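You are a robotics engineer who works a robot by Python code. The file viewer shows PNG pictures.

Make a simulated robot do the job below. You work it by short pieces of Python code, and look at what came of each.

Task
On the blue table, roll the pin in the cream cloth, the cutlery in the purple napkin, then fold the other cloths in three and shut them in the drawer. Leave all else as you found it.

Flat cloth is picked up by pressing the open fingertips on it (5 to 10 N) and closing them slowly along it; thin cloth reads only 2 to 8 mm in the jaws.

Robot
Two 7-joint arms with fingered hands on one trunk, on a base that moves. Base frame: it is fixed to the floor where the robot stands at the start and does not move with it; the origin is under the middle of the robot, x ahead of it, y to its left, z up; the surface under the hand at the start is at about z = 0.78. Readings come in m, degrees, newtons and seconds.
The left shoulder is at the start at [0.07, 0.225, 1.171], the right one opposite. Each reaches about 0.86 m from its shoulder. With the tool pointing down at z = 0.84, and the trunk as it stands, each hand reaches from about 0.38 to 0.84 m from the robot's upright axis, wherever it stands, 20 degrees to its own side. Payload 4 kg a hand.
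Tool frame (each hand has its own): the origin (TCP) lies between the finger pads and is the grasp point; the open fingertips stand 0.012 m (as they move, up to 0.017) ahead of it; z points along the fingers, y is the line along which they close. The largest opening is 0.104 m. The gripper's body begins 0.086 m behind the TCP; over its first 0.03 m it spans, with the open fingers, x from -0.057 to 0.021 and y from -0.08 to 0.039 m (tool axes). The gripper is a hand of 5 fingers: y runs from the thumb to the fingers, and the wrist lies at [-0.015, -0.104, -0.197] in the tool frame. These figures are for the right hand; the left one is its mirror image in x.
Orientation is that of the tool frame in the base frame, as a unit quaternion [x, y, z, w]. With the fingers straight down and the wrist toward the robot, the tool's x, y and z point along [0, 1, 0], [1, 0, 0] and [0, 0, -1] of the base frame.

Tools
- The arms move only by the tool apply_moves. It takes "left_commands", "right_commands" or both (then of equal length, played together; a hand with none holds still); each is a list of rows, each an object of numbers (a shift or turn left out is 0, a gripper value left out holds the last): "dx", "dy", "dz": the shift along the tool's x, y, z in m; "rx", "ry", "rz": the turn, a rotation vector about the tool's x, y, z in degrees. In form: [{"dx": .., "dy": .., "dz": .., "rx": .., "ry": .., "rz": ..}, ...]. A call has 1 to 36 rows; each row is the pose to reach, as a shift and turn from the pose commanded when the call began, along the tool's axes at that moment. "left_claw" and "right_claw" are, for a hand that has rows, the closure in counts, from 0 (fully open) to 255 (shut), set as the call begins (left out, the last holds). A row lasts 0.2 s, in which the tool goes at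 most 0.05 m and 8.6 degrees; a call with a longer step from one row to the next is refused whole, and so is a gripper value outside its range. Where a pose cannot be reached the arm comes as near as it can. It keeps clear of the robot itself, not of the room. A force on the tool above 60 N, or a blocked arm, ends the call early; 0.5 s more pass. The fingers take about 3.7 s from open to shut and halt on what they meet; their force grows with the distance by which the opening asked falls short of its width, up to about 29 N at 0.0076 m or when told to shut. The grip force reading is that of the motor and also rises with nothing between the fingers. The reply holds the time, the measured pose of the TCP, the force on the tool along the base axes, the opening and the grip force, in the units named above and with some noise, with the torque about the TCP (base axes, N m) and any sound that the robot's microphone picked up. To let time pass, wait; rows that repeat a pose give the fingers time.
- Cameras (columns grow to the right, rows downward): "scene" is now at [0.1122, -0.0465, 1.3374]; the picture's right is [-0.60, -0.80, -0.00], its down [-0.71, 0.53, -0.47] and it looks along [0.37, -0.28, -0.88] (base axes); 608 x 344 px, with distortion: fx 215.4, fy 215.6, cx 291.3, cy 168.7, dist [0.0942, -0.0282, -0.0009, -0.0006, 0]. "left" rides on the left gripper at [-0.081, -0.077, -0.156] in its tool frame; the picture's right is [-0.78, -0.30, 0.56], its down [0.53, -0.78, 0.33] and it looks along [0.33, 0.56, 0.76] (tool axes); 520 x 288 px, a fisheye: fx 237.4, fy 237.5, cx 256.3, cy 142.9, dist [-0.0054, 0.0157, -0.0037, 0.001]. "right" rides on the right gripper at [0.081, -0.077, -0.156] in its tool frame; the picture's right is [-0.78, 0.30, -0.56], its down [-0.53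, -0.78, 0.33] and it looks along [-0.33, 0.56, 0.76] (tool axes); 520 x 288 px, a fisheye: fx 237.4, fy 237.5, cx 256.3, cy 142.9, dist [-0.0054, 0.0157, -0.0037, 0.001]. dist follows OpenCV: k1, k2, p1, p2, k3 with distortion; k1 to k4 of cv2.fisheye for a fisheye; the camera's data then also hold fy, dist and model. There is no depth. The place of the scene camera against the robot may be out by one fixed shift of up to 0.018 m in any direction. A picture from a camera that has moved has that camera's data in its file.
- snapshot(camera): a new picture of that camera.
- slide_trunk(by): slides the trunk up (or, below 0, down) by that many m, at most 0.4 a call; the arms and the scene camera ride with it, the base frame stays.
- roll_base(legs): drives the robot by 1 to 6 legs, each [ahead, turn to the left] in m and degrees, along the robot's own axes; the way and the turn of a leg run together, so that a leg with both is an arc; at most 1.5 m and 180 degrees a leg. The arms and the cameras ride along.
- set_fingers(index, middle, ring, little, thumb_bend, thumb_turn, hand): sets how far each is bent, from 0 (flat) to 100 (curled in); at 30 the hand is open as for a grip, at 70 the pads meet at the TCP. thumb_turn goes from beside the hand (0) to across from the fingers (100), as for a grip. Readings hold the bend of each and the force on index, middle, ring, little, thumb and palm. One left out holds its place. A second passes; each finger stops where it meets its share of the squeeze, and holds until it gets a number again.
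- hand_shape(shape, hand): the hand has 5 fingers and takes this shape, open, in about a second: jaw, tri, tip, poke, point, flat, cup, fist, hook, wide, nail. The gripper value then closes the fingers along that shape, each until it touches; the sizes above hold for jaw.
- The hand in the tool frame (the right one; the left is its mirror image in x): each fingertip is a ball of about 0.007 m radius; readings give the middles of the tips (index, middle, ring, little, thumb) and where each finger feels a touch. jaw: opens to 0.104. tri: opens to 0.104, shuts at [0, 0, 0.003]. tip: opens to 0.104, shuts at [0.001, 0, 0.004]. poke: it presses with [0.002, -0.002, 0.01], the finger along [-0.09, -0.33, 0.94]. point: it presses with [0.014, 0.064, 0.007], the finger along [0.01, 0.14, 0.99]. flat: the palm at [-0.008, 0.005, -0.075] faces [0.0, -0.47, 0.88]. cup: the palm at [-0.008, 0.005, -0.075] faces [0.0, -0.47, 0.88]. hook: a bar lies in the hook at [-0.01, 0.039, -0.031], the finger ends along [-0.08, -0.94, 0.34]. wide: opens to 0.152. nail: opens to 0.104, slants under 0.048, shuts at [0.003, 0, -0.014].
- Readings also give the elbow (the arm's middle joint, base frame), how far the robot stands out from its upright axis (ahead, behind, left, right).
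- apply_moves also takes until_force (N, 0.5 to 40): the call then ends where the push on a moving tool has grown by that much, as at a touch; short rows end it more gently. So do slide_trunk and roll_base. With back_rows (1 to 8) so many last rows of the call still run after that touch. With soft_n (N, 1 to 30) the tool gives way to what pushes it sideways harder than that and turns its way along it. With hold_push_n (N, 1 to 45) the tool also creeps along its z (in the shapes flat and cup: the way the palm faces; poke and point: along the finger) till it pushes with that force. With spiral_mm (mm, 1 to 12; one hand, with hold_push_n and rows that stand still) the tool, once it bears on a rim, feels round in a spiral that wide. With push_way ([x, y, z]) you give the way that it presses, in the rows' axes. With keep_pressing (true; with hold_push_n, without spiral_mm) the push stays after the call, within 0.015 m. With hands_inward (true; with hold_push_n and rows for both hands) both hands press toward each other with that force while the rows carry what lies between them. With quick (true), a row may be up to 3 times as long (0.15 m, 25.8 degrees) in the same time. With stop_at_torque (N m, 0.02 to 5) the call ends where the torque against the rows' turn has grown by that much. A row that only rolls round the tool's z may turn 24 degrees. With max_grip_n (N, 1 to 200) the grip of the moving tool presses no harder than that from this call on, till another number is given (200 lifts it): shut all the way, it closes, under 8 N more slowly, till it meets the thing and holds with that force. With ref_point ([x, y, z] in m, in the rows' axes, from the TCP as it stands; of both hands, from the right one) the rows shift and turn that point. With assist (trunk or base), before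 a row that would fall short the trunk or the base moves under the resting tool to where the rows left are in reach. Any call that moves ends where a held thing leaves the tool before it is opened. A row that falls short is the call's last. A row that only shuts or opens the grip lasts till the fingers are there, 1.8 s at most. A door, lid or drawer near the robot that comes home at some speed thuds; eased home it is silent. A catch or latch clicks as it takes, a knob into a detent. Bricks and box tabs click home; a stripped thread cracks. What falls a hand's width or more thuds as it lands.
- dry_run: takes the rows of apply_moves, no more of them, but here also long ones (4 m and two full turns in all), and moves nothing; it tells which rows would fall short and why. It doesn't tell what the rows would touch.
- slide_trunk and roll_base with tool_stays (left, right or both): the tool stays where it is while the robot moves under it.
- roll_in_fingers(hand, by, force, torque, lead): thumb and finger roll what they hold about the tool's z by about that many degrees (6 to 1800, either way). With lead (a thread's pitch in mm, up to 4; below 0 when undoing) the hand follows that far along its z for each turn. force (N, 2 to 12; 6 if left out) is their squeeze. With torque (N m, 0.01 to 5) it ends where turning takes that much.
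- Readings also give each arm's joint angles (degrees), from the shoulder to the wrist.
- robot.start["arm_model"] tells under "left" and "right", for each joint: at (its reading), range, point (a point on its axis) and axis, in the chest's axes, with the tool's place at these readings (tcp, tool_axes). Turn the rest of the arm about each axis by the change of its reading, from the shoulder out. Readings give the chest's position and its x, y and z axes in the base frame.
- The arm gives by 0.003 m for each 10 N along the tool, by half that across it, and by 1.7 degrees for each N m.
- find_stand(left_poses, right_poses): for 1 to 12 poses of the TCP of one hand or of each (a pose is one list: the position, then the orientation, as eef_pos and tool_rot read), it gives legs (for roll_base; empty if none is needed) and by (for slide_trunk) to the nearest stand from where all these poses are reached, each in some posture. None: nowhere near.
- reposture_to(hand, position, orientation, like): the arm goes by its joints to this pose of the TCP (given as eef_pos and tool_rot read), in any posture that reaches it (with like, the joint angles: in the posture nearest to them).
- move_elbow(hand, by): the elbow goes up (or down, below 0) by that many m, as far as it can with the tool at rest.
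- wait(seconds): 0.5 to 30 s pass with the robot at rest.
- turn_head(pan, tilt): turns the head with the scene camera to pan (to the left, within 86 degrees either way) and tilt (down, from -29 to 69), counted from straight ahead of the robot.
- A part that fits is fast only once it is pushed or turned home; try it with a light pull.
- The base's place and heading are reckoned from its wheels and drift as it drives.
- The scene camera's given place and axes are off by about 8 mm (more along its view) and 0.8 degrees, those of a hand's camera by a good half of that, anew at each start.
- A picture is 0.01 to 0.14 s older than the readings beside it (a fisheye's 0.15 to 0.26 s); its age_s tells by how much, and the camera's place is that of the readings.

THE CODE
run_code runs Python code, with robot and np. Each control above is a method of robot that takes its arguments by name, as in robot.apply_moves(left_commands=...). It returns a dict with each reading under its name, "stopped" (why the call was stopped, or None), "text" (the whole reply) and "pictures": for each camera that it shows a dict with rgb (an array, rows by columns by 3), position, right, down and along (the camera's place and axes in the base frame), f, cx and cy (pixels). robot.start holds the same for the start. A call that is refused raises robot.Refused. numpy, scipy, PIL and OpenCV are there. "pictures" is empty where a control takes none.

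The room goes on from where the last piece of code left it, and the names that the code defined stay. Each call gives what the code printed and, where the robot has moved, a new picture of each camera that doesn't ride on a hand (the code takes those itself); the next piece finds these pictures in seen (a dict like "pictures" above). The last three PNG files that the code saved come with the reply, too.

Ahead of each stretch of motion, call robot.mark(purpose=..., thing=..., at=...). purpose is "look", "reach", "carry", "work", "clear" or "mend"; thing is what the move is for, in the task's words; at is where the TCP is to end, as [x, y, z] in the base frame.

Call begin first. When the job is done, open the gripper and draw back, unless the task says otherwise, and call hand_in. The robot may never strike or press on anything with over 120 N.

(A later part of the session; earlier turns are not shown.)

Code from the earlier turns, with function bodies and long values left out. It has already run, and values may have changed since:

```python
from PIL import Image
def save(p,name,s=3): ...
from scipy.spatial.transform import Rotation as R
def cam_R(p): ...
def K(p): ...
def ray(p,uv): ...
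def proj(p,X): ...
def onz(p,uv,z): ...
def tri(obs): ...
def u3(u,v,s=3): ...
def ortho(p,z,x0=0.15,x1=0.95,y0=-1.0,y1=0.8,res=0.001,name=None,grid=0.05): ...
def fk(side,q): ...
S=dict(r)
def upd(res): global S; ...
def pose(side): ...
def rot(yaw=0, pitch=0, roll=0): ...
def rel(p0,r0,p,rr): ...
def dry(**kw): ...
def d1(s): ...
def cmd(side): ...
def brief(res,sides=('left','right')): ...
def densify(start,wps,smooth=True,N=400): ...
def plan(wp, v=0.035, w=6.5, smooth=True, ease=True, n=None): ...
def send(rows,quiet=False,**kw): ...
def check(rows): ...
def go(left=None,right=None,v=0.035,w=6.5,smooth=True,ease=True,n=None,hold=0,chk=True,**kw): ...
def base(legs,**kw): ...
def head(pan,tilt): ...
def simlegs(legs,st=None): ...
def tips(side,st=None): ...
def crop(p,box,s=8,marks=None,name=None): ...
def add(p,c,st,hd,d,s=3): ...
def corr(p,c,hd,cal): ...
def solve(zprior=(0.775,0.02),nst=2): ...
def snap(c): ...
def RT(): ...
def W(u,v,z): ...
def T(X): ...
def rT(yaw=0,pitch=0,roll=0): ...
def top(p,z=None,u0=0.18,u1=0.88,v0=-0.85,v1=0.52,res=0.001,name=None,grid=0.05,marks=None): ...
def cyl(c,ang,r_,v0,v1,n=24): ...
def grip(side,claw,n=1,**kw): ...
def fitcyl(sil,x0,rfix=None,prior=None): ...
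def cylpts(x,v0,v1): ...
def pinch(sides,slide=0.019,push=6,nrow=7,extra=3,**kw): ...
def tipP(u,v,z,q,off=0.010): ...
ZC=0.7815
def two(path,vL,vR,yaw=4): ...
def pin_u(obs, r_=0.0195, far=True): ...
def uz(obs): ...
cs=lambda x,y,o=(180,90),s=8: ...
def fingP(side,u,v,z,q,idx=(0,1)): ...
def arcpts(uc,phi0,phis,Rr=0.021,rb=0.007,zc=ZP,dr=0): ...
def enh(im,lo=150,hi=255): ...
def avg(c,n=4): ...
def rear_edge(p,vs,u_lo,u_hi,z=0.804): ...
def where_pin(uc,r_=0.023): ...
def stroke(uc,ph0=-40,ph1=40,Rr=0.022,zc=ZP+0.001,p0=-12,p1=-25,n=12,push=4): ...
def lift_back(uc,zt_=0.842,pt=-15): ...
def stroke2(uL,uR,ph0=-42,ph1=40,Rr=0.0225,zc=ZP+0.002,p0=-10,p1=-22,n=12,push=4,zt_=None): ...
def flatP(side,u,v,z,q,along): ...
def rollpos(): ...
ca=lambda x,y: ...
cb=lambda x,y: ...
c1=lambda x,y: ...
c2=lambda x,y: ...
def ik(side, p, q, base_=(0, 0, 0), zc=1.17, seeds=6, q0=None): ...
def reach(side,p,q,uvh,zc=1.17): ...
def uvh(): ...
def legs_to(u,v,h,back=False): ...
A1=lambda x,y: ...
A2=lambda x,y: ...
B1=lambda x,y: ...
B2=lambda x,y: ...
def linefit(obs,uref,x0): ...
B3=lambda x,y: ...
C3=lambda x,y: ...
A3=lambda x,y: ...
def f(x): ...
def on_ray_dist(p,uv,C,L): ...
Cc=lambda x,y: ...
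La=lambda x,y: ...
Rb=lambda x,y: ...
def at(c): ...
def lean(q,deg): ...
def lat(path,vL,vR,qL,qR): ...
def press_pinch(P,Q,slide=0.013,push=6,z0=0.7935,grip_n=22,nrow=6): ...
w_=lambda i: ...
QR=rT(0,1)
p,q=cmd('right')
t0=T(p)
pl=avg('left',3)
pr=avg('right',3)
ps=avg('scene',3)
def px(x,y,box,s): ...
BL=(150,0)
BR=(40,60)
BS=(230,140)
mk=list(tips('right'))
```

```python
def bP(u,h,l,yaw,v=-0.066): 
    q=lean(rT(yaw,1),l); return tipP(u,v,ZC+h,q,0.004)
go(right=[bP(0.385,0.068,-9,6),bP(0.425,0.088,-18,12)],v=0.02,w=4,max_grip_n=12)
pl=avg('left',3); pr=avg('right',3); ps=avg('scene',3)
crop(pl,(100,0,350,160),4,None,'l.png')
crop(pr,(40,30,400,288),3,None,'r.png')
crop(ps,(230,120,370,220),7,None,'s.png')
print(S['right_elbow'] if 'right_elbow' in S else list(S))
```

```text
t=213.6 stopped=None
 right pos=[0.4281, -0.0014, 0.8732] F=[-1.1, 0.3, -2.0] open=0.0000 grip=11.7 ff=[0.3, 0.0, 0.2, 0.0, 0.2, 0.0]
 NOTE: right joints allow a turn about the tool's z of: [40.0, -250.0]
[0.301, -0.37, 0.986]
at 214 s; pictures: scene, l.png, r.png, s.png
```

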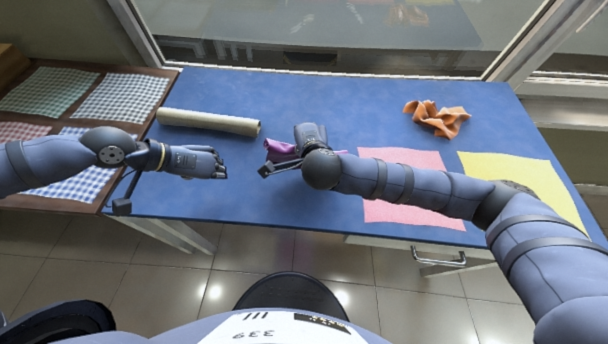

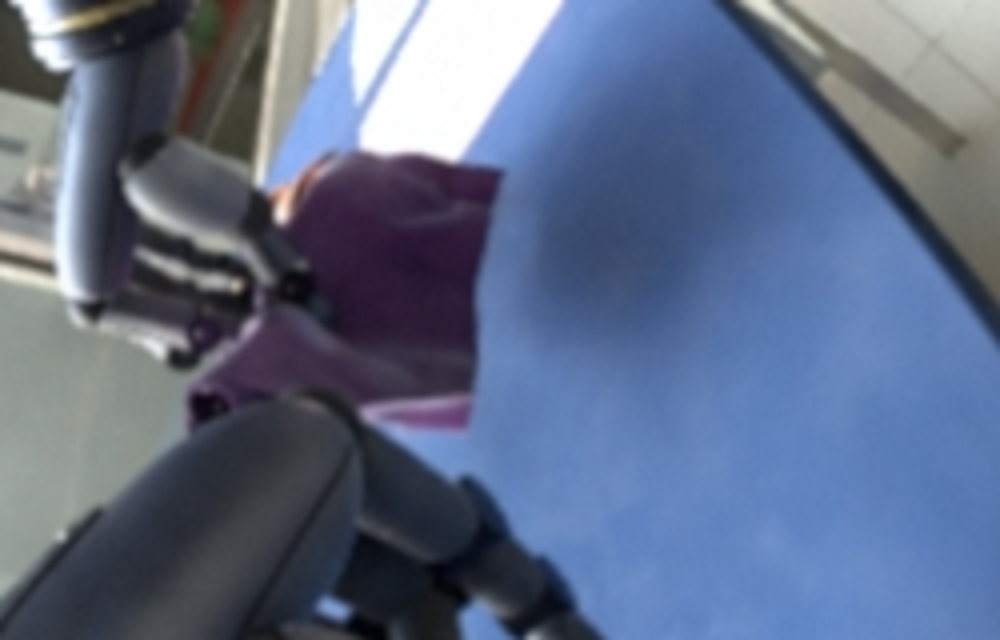

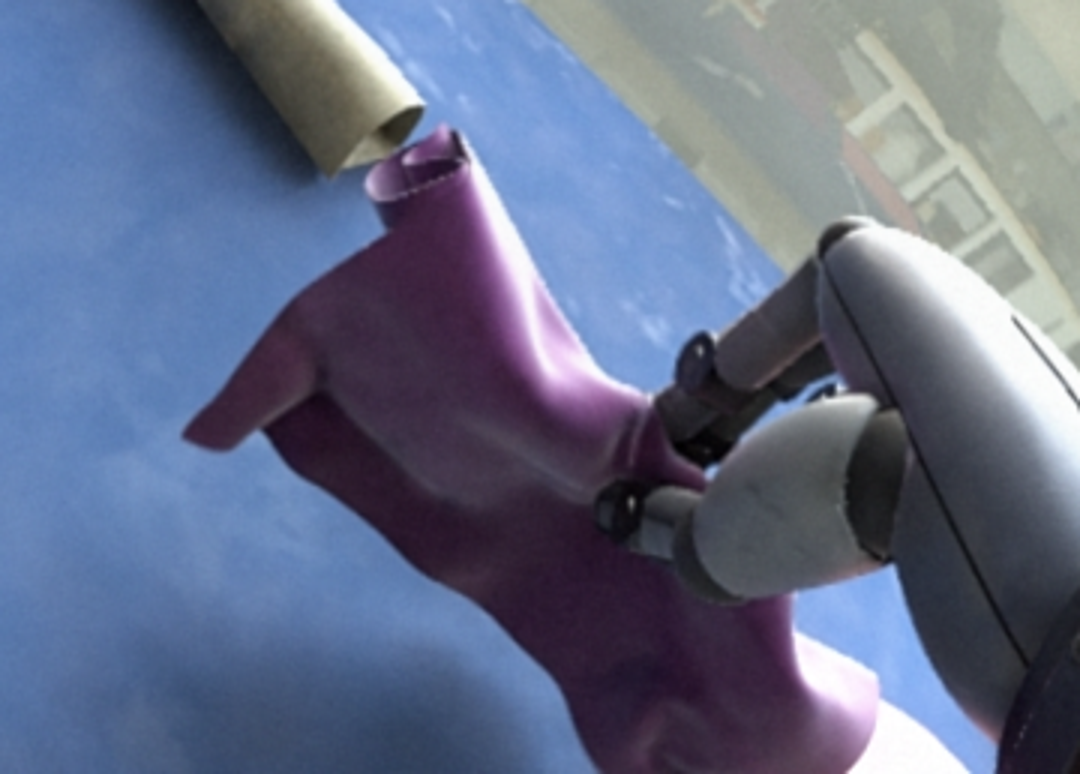

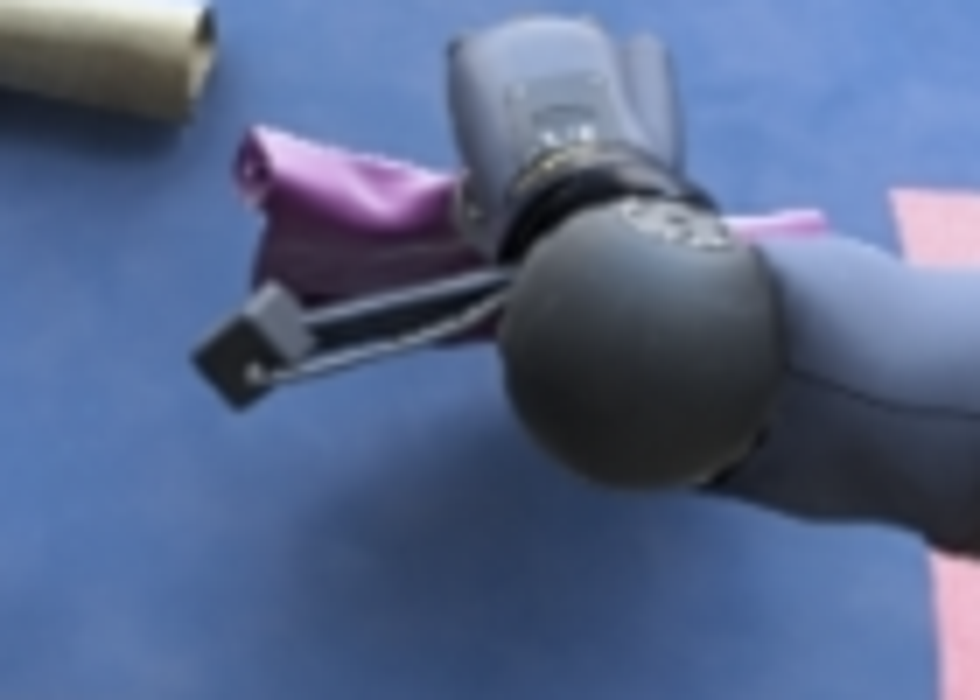

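```python
BL=(100,0);BR=(40,30);BS=(230,120)
def tr(nm,**k):
    o=dict(l=(pl,BL,SL),r=(pr,BR,SR),s=(ps,BS,SS))
    X,e=tri([(o[c][0],px(*k[c],o[c][1],o[c][2])) for c in k]); print(nm,np.round(T(X),4),np.round(e,4)); return T(X)
SL,SR,SS=4,3,7
tr('tube top',r=(447,125),s=(255,128))
tr('tube bottom',r=(366,188),s=(245,190))
tr('tail L',r=(183,437),l=(468,427))
tr('tail mid',r=(440,580),l=(478,350))
tr('right end top',r=(878,678),s=(822,214))
for z in (0.79,0.80,0.81,0.82): print(z,T(onz(pl,px(503,170,BL,4),z)[0]))
crop(pr,(0,0,520,288),2,None,'r.png')
```

```text
tube top [0.4233 0.0311 0.9063] [0.0011 0.0011]
tube bottom [0.4058 0.0335 0.8905] [0.0007 0.0007]
tail L [0.3633 0.0297 0.8338] [0.0029 0.0029]
tail mid [ 0.396  -0.0514  0.8038] [0.0026 0.0026]
right end top [ 0.4333 -0.1924  0.8646] [0.0007 0.0007]
0.79 [ 0.3628 -0.16    0.79  ]
0.8 [ 0.3528 -0.1365  0.8   ]
0.81 [ 0.3428 -0.113   0.81  ]
0.82 [ 0.3329 -0.0895  0.82  ]
at 214 s; pictures: r.png
```

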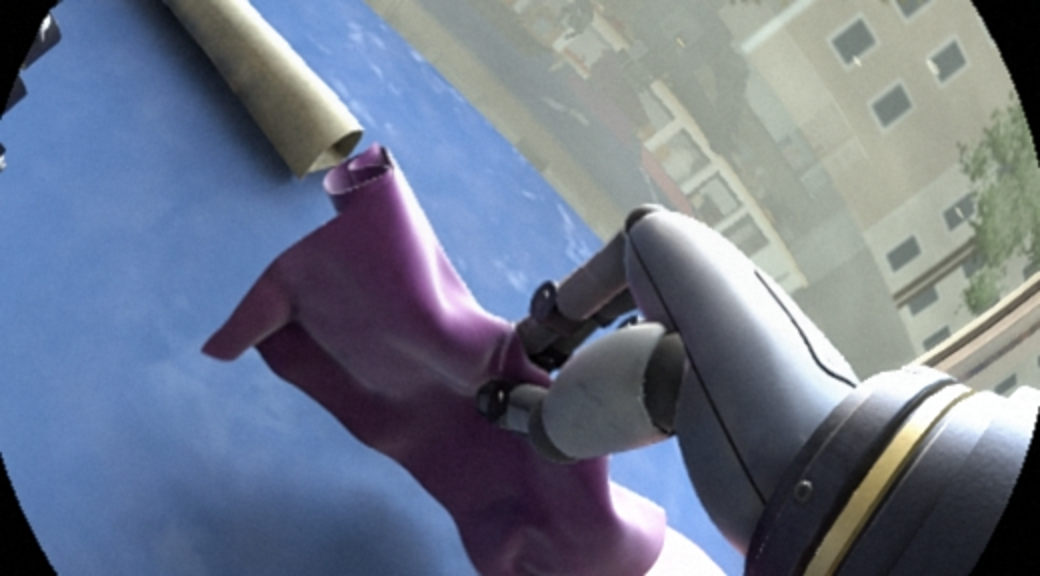

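```python
def bP(u,h,l,yaw,ro=0,v=-0.066):
    q=R.from_rotvec(RT().apply([1,0,0])*np.radians(ro))*lean(rT(yaw,1),l); return tipP(u,v,ZC+h,q,0.004)
go(right=[bP(0.46,0.086,-50,9,-8)],v=0.02,w=5)
pl=avg('left',3); pr=avg('right',3); ps=avg('scene',3)
crop(pl,(100,0,350,160),4,None,'l.png')
crop(pr,(40,30,400,288),3,None,'r.png')
crop(ps,(230,110,370,210),7,None,'s.png')
print(S['right_elbow'])
```

```text
t=219.0 stopped=None
 right pos=[0.4612, 0.0042, 0.8701] F=[-0.4, 0.8, -1.5] open=0.0000 grip=11.5 ff=[0.1, 0.0, 0.1, 0.0, 0.2, 0.0]
 NOTE: right joints allow a turn about the tool's z of: [90.0, -120.0]
[0.289, -0.359, 0.967]
at 219 s; pictures: scene, l.png, r.png, s.png
```

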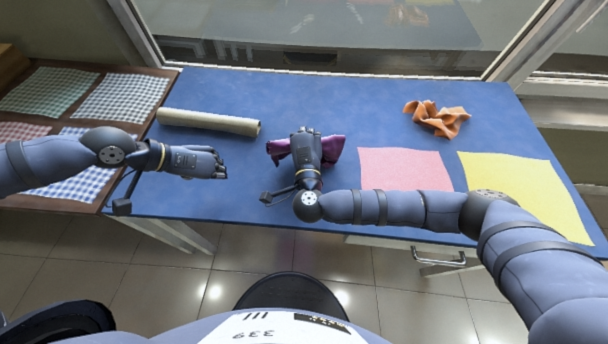

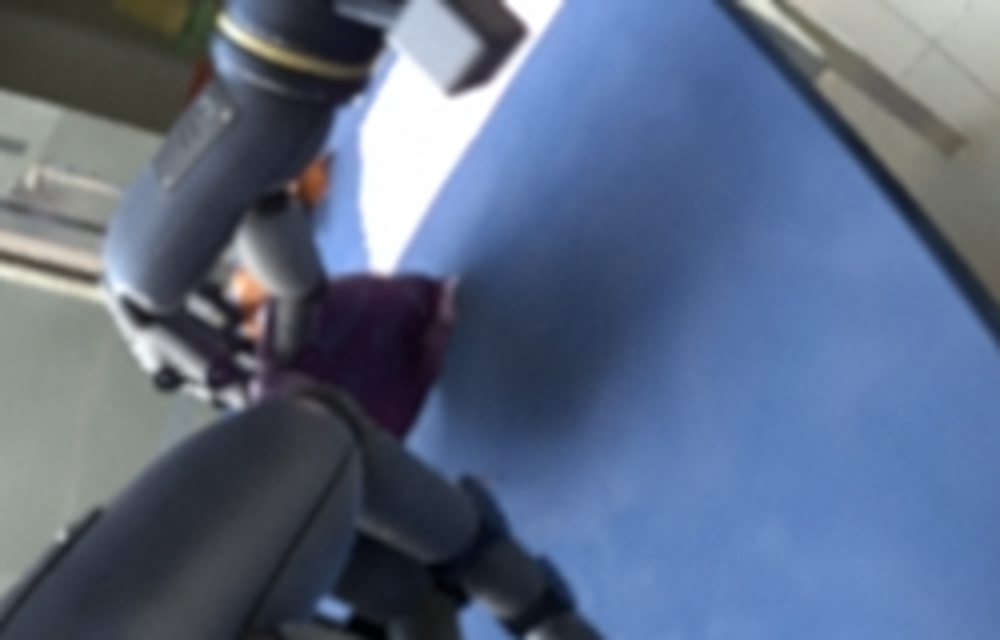

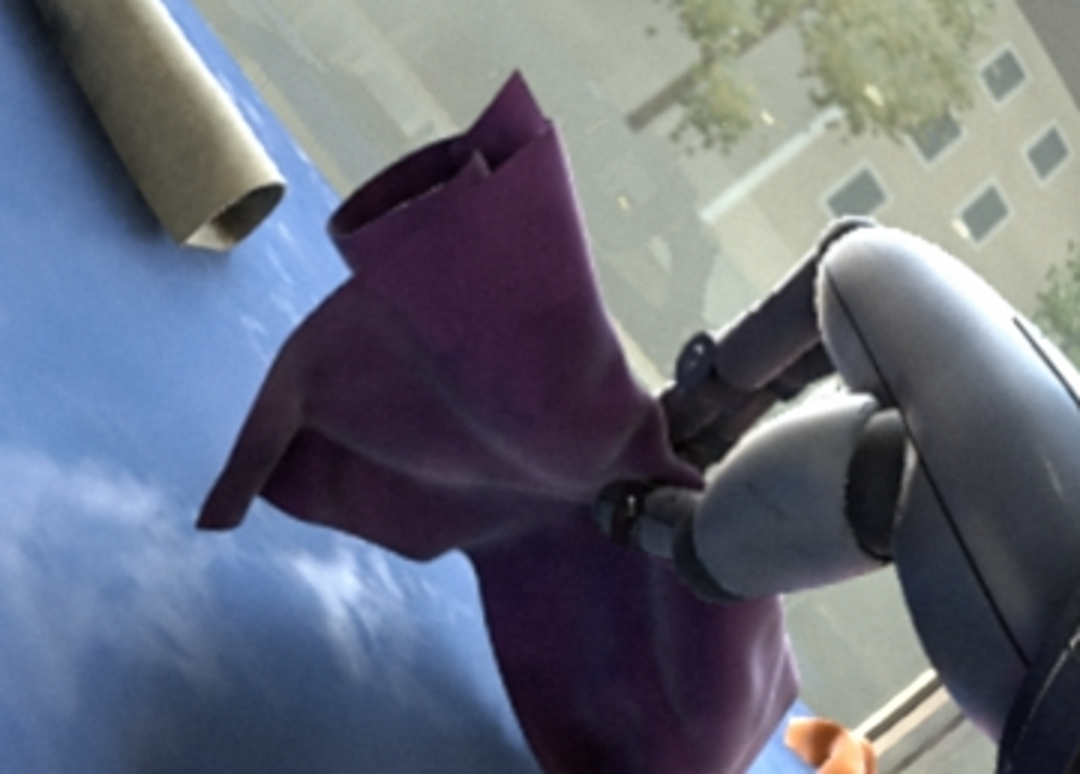

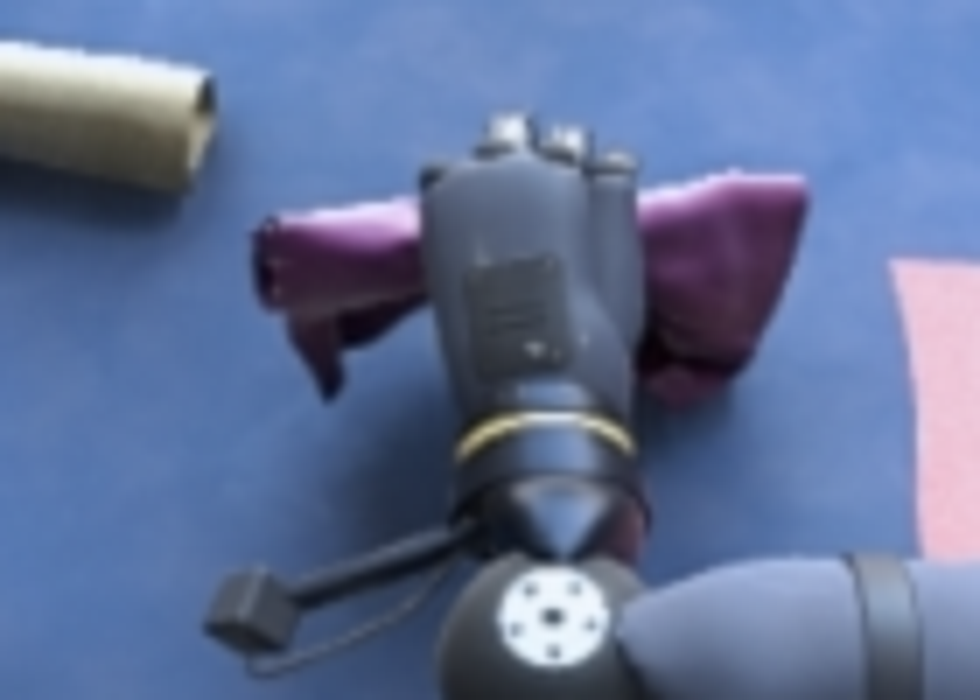

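```python
BL=(100,0);BR=(40,30);BS=(230,110)
tr('tube top',r=(548,122),s=(280,290))
tr('tube top2',r=(517,70),s=(272,218))
tr('tail L',r=(197,528),s=(330,400))
tr('tail notch',r=(262,493),s=(343,345))
tr('right end top',r=(798,690),s=(806,180))
tr('tail R',l=(455,280),s=(680,405))
crop(pr,(0,0,520,288),2,None,'r.png')
crop(pl,(150,40,260,130),9,None,'l.png')
```

```text
tube top [0.3858 0.016  0.901 ] [0.0003 0.0003]
tube top2 [0.4147 0.0267 0.9056] [0.0042 0.0042]
tail L [0.4057 0.0057 0.7944] [0.0001 0.0001]
tail notch [0.4322 0.0017 0.7979] [0.0012 0.0012]
right end top [ 0.4934 -0.1926  0.8533] [0.0038 0.0038]
tail R [ 0.4231 -0.1477  0.7848] [0.0001 0.0001]
at 219 s; pictures: r.png, l.png
```

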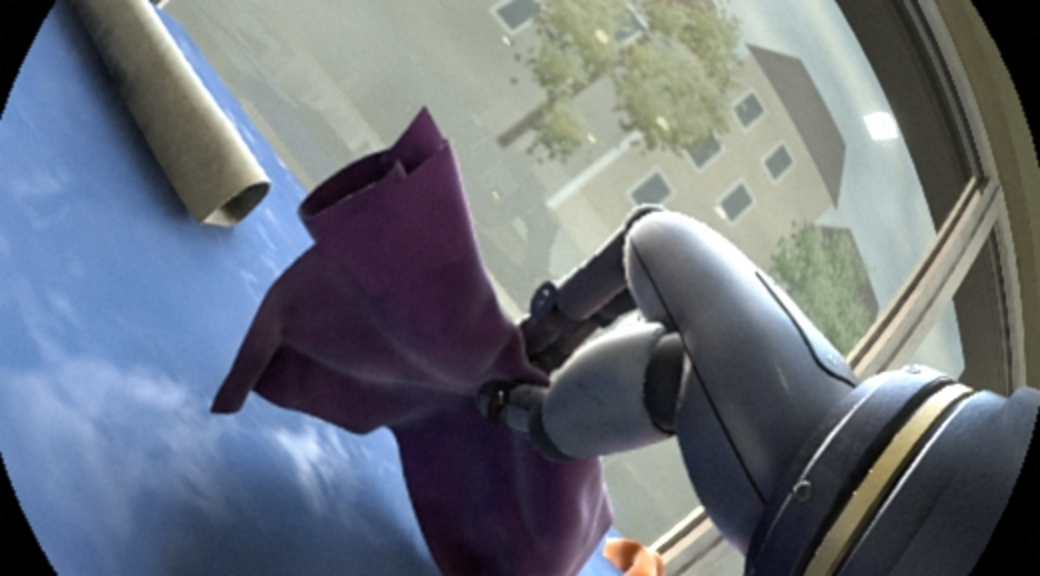

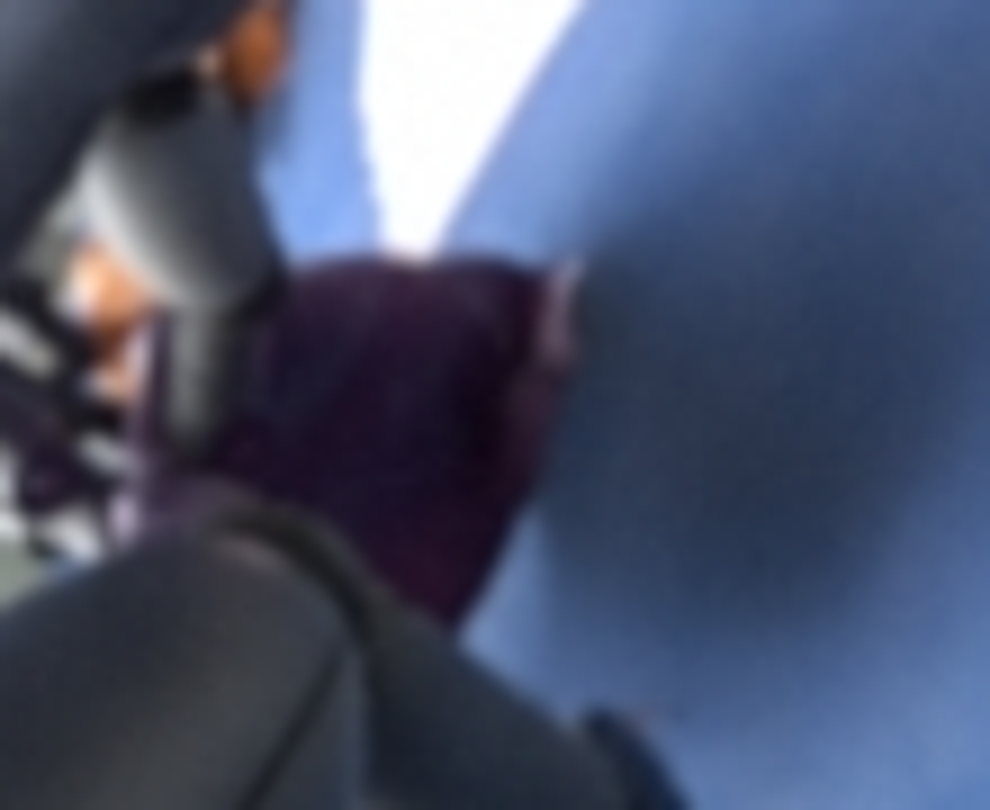

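```python
go(right=[bP(0.455,0.100,-52,-6,-12),bP(0.445,0.085,-52,-8,-12)],v=0.015,w=4)
pl=avg('left',3); pr=avg('right',3); ps=avg('scene',3)
crop(pl,(100,0,350,160),4,None,'l.png')
crop(pr,(40,30,400,288),3,None,'r.png')
crop(ps,(230,110,370,210),7,None,'s.png')
print(S['right_elbow'])
```

```text
t=223.9 stopped=None
 right pos=[0.4463, 0.0017, 0.8687] F=[0.4, 1.4, 0.2] open=0.0000 grip=12.3 ff=[0.1, 0.1, 0.1, 0.0, 0.4, 0.1]
 NOTE: right joints allow a turn about the tool's z of: [70.0, -190.0]
[0.27, -0.331, 0.939]
at 224 s; pictures: scene, l.png, r.png, s.png
```

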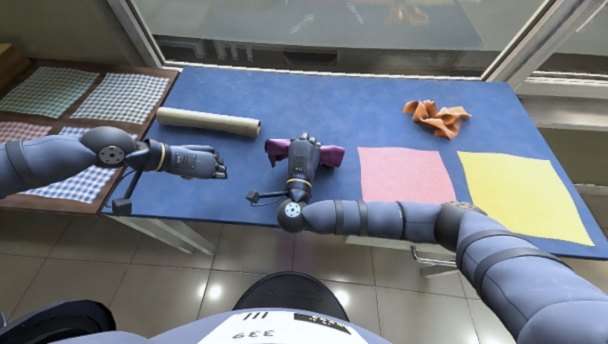

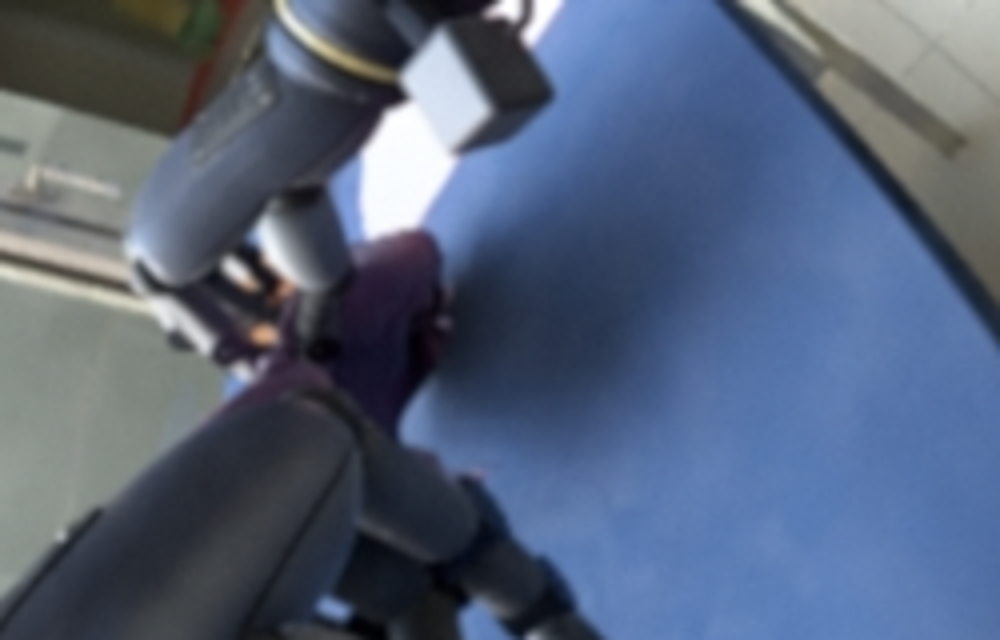

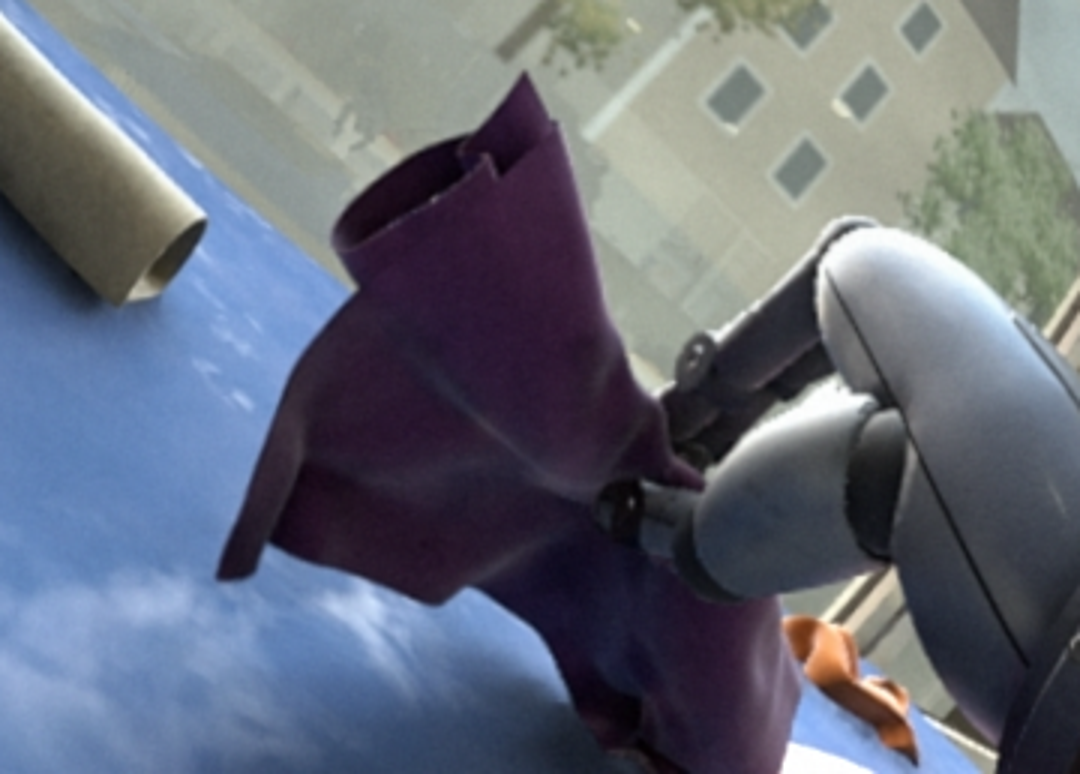

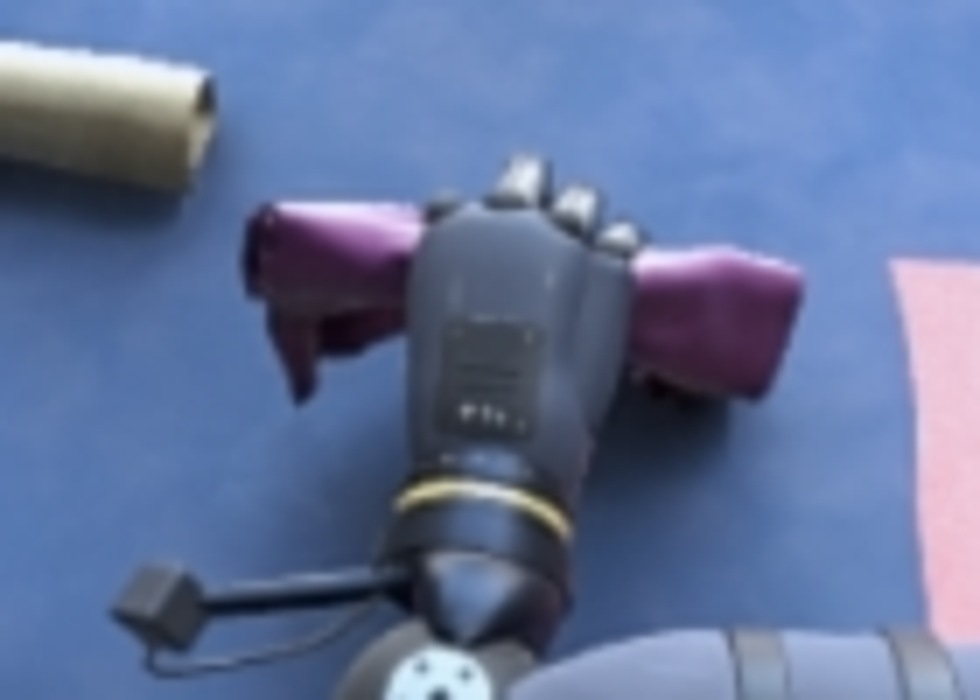

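```python
go(right=[bP(0.428,0.068,-50,-8,-12),bP(0.405,0.050,-45,-7,-12),bP(0.385,0.036,-38,-5,-11)],v=0.012,w=4)
pl=avg('left',3); pr=avg('right',3); ps=avg('scene',3)
crop(pl,(100,0,350,160),4,None,'l.png')
crop(pr,(40,30,400,288),3,None,'r.png')
crop(ps,(230,120,370,220),7,None,'s.png')
print(S['right_elbow'])
```

```text
t=226.2 stopped=None
 right pos=[0.3874, -0.0071, 0.821] F=[0.5, 1.0, -1.3] open=0.0000 grip=12.1 ff=[0.1, 0.2, 0.0, 0.0, 0.3, 0.1]
 NOTE: right joints allow a turn about the tool's z of: [60.0, -220.0]
[0.245, -0.331, 0.917]
at 226 s; pictures: scene, l.png, r.png, s.png
```

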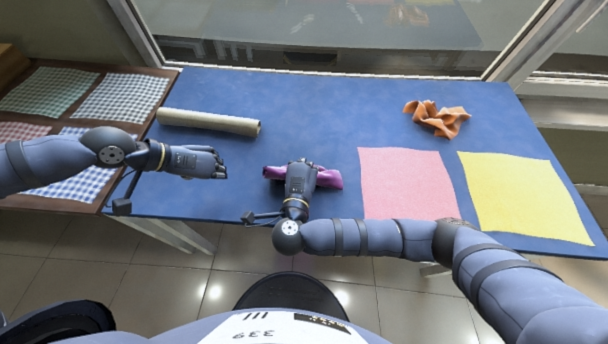

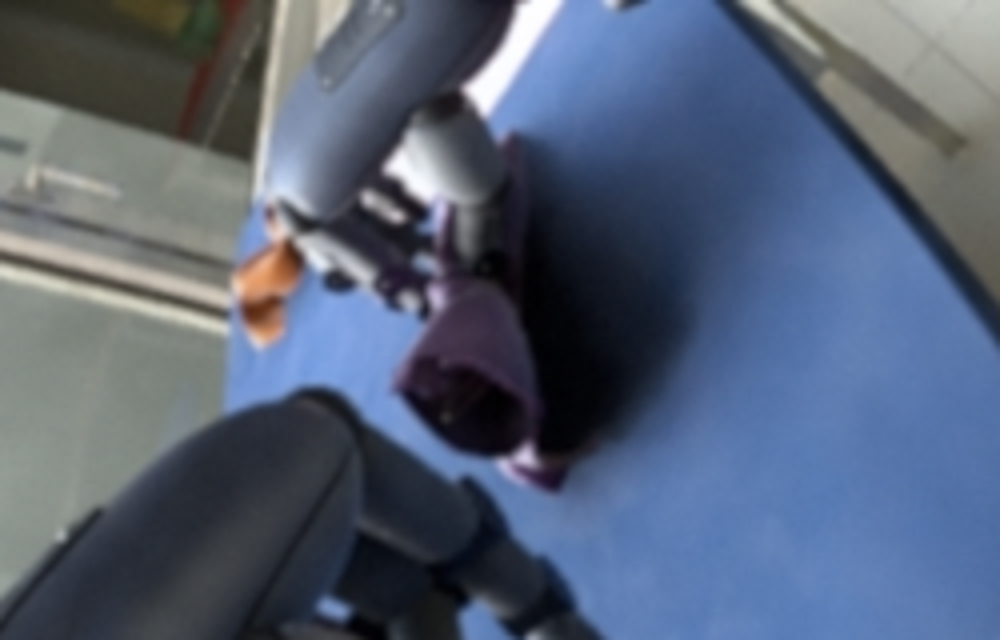

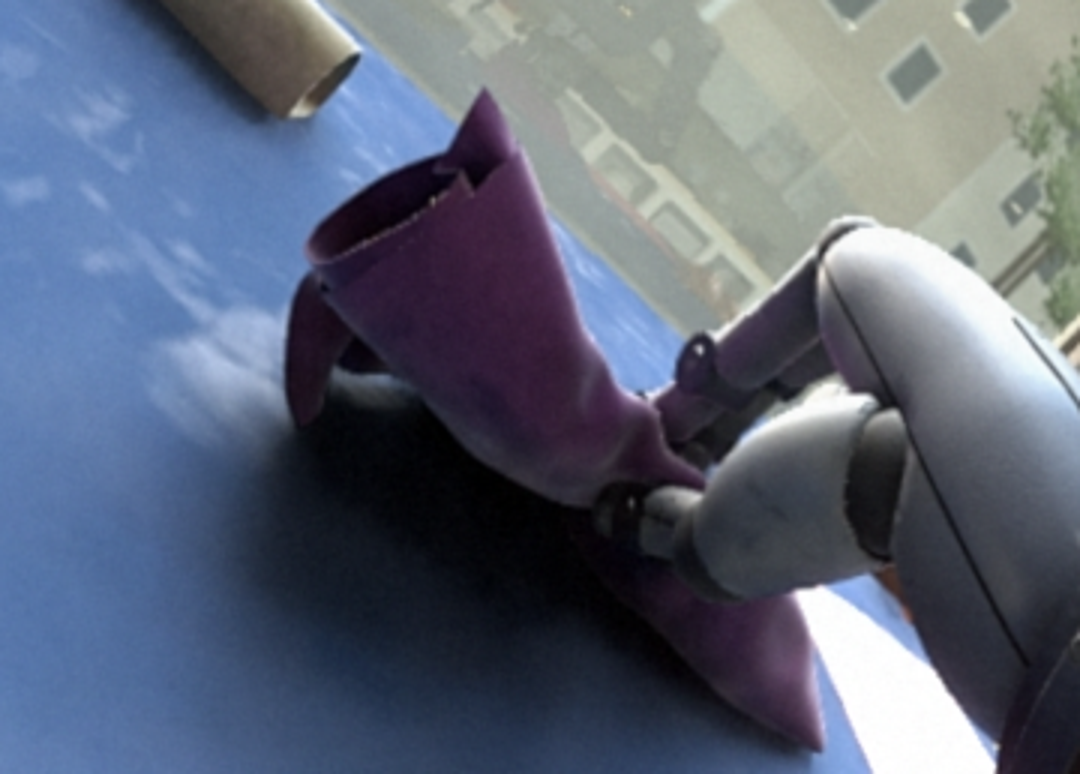

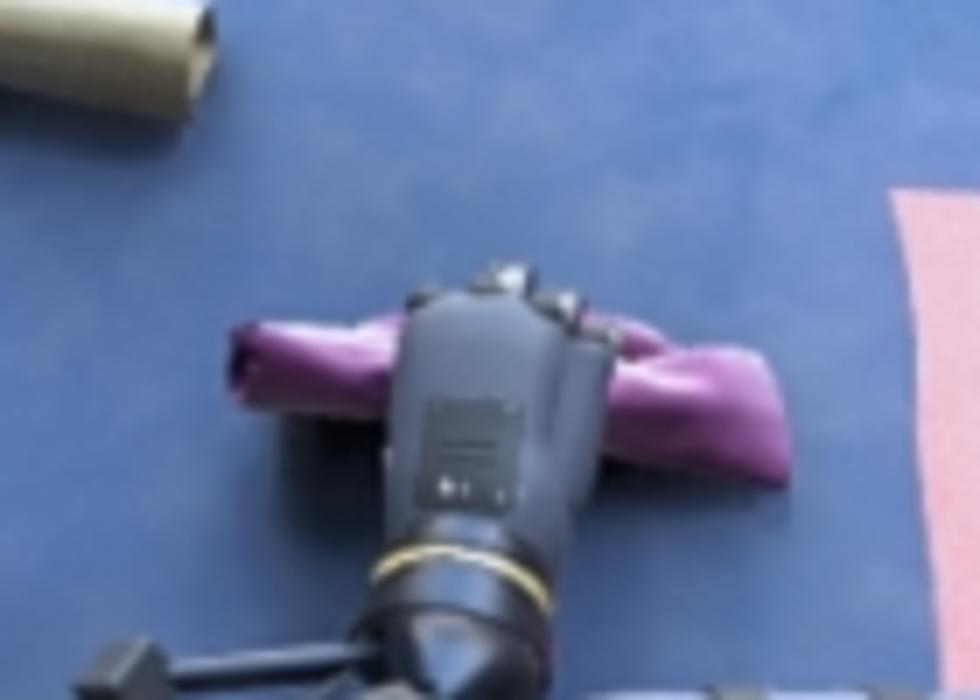

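```python
go(right=[bP(0.368,0.027,-27,-3,-9),bP(0.357,0.014,-10,0,-4)],v=0.010,w=4.5)
pl=avg('left',3); pr=avg('right',3); ps=avg('scene',3)
crop(pl,(130,0,330,140),5,None,'l.png')
crop(pr,(40,30,400,288),3,None,'r.png')
crop(ps,(230,130,370,230),7,None,'s.png')
print(S['right_elbow']); print(np.round([T(t) for t in tips('right')],4))
```

```text
t=228.3 stopped=None
 right pos=[0.3613, -0.0113, 0.799] F=[1.2, -0.6, 0.5] open=0.0000 grip=5.9 ff=[0.1, 0.1, 0.4, 0.0, 0.2, 0.0]
 NOTE: right joints allow a turn about the tool's z of: [40.0, -270.0]
[0.239, -0.341, 0.914]
[[ 0.3571 -0.0604  0.7951]
 [ 0.3584 -0.0767  0.7968]
 [ 0.3556 -0.0935  0.8012]
 [ 0.3556 -0.1078  0.8138]
 [ 0.3434 -0.066   0.7929]]
at 229 s; pictures: scene, l.png, r.png, s.png
```

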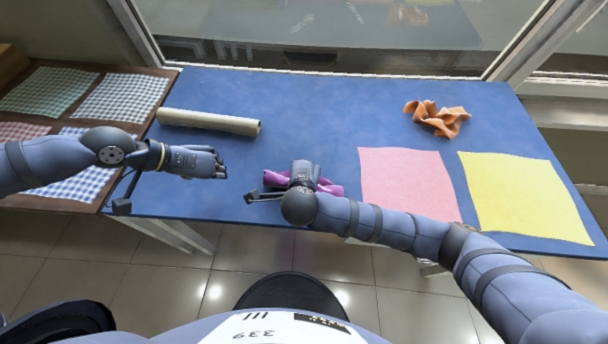

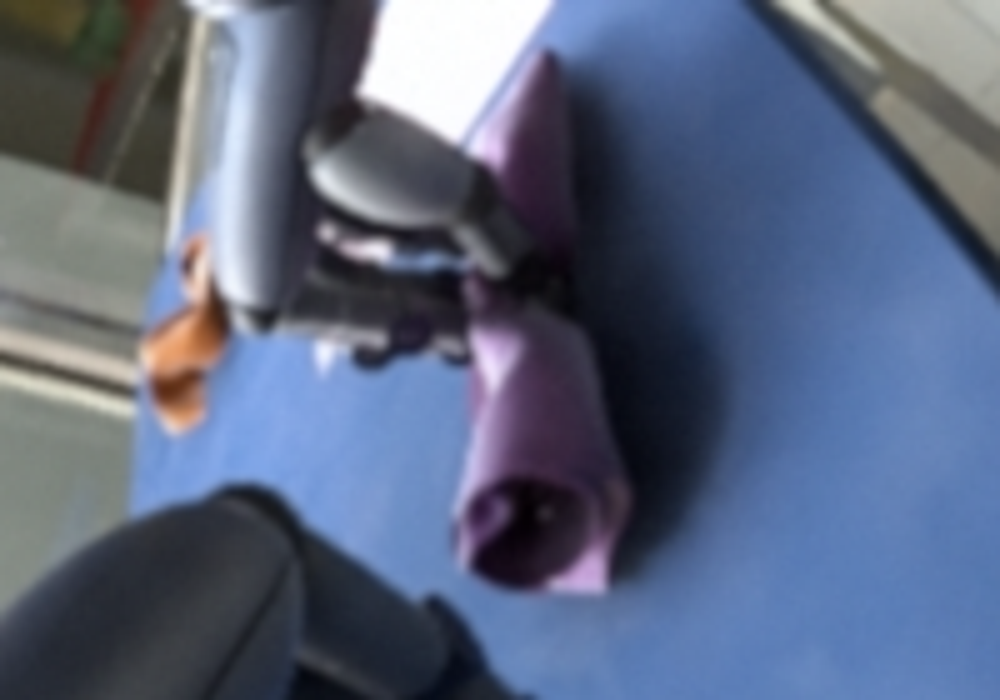

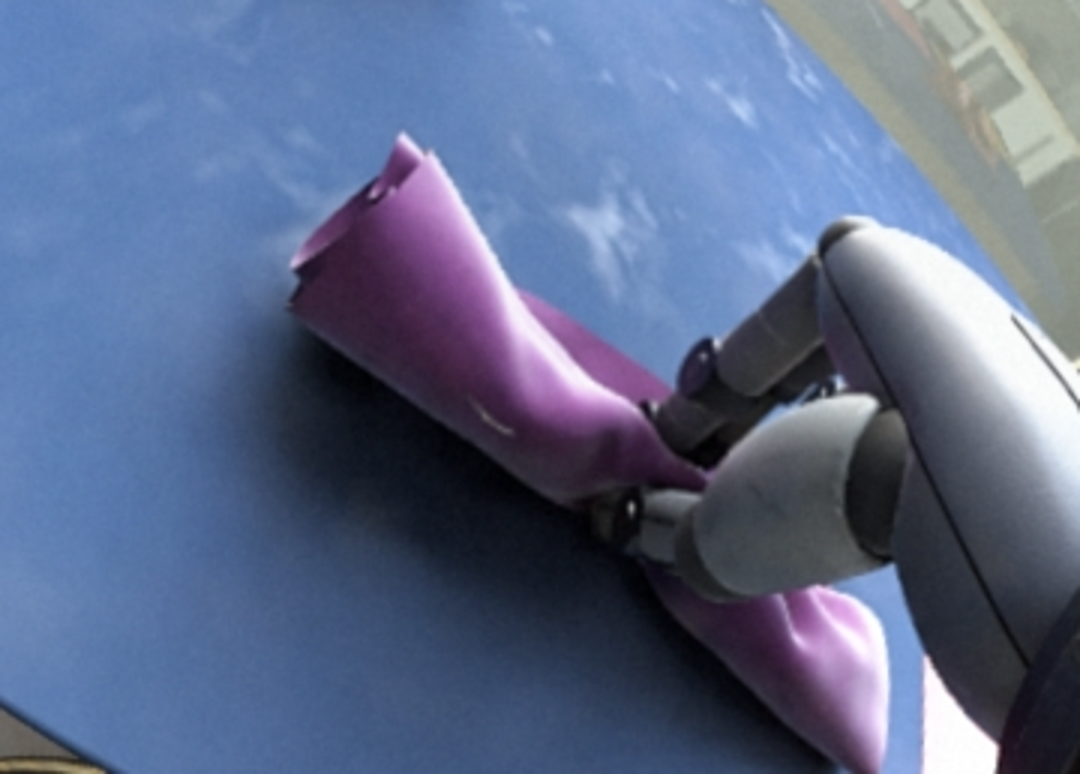

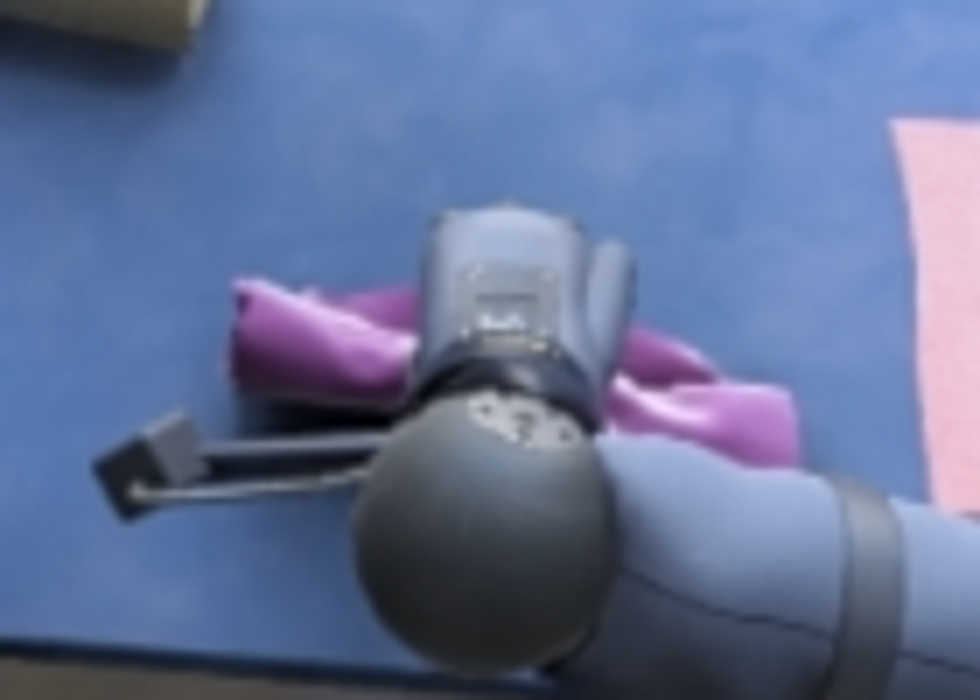

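```python
robot.mark(purpose='clear',thing='cutlery in the purple napkin',at=list(map(float,W(0.35,-0.11,0.88))))
p,q=cmd('right')
send({'right':[(p+np.array([0,0,0.001*i]),q) for i in range(7)]},right_claw=140,quiet=True)
go(right=[(W(0.357,-0.068,0.84),lean(QR,-8)),(W(0.37,-0.10,0.885),lean(QR,-5))],v=0.025,w=5)
pl=avg('left',3); pr=avg('right',3); ps=avg('scene',3)
crop(pl,(130,0,330,140),5,None,'l.png')
crop(pr,(40,30,400,288),3,None,'r.png')
crop(ps,(230,130,370,230),7,None,'s.png')
```

```text
t=232.8 stopped=None
 right pos=[0.3804, -0.0433, 0.8851] F=[-0.2, -0.8, -0.1] open=0.0463 grip=0.0 ff=[0.0, 0.0, 0.0, 0.0, 0.0, 0.1]
 NOTE: right joints allow a turn about the tool's z of: [10.0, -260.0]
at 233 s; pictures: scene, l.png, r.png, s.png
```

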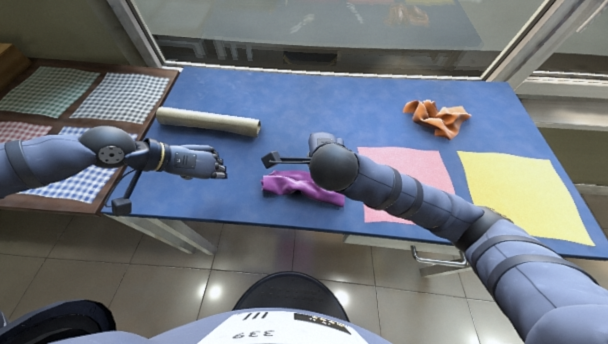

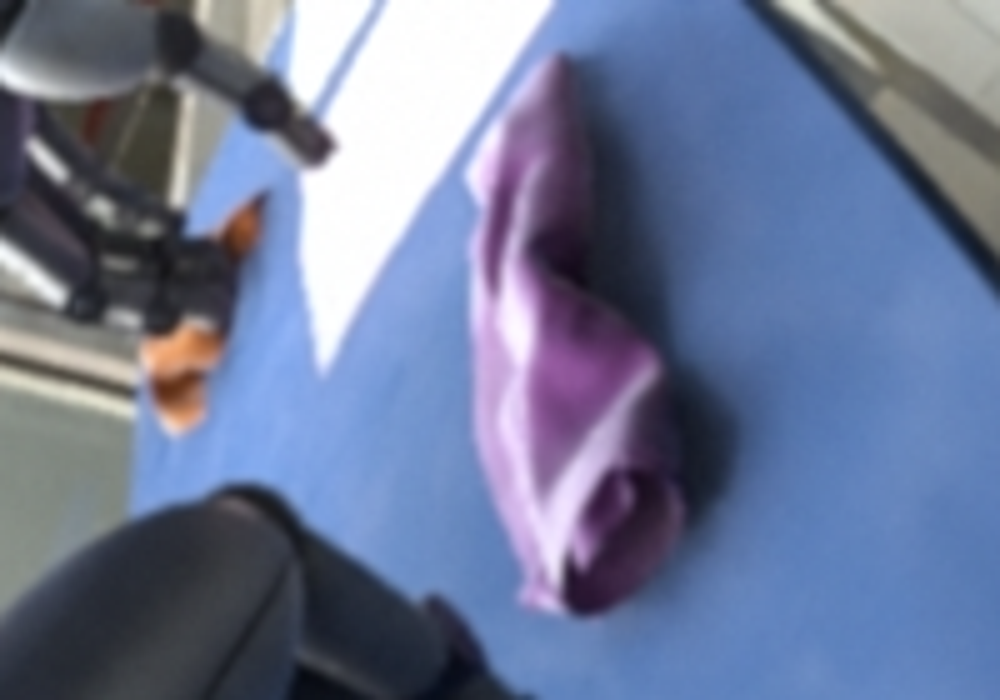

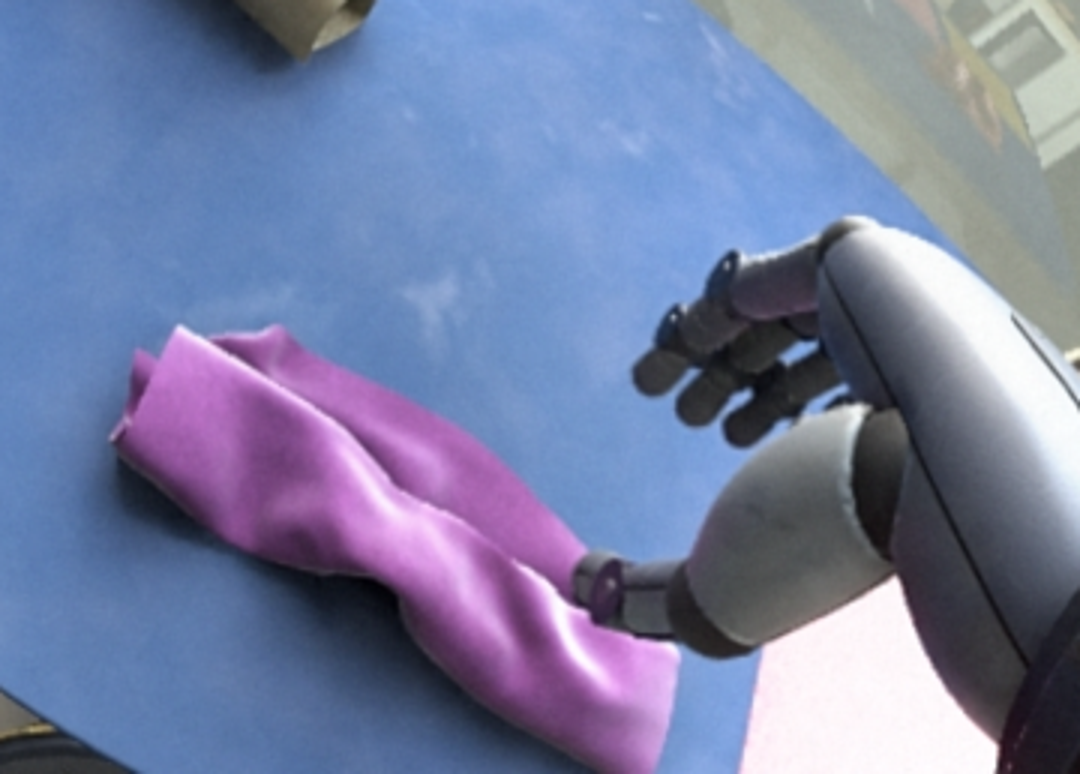

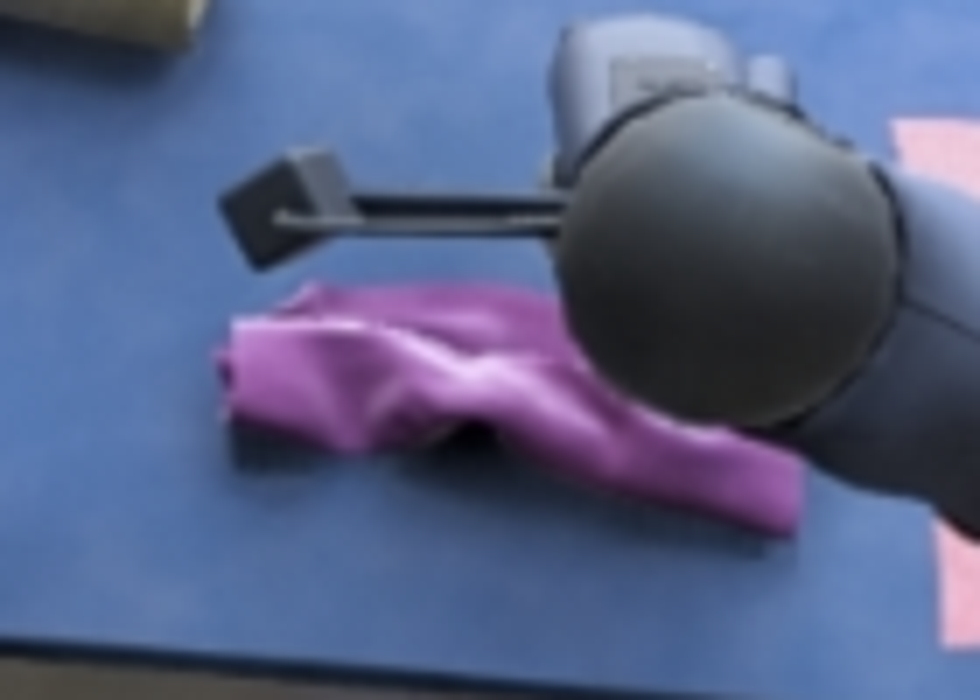

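```python
a=top(pr,0.79,0.25,0.47,-0.25,0.10,0.0004,None,0.025)
b=top(ps,0.79,0.25,0.47,-0.25,0.10,0.0004,None,0.025)
Image.fromarray(np.vstack([a,b])).save('t.png')
crop(pl,(210,70,290,135),12,None,'l.png')
crop(pr,(60,120,290,288),5,None,'r.png')
```

```text
at 233 s; pictures: t.png, l.png, r.png
```

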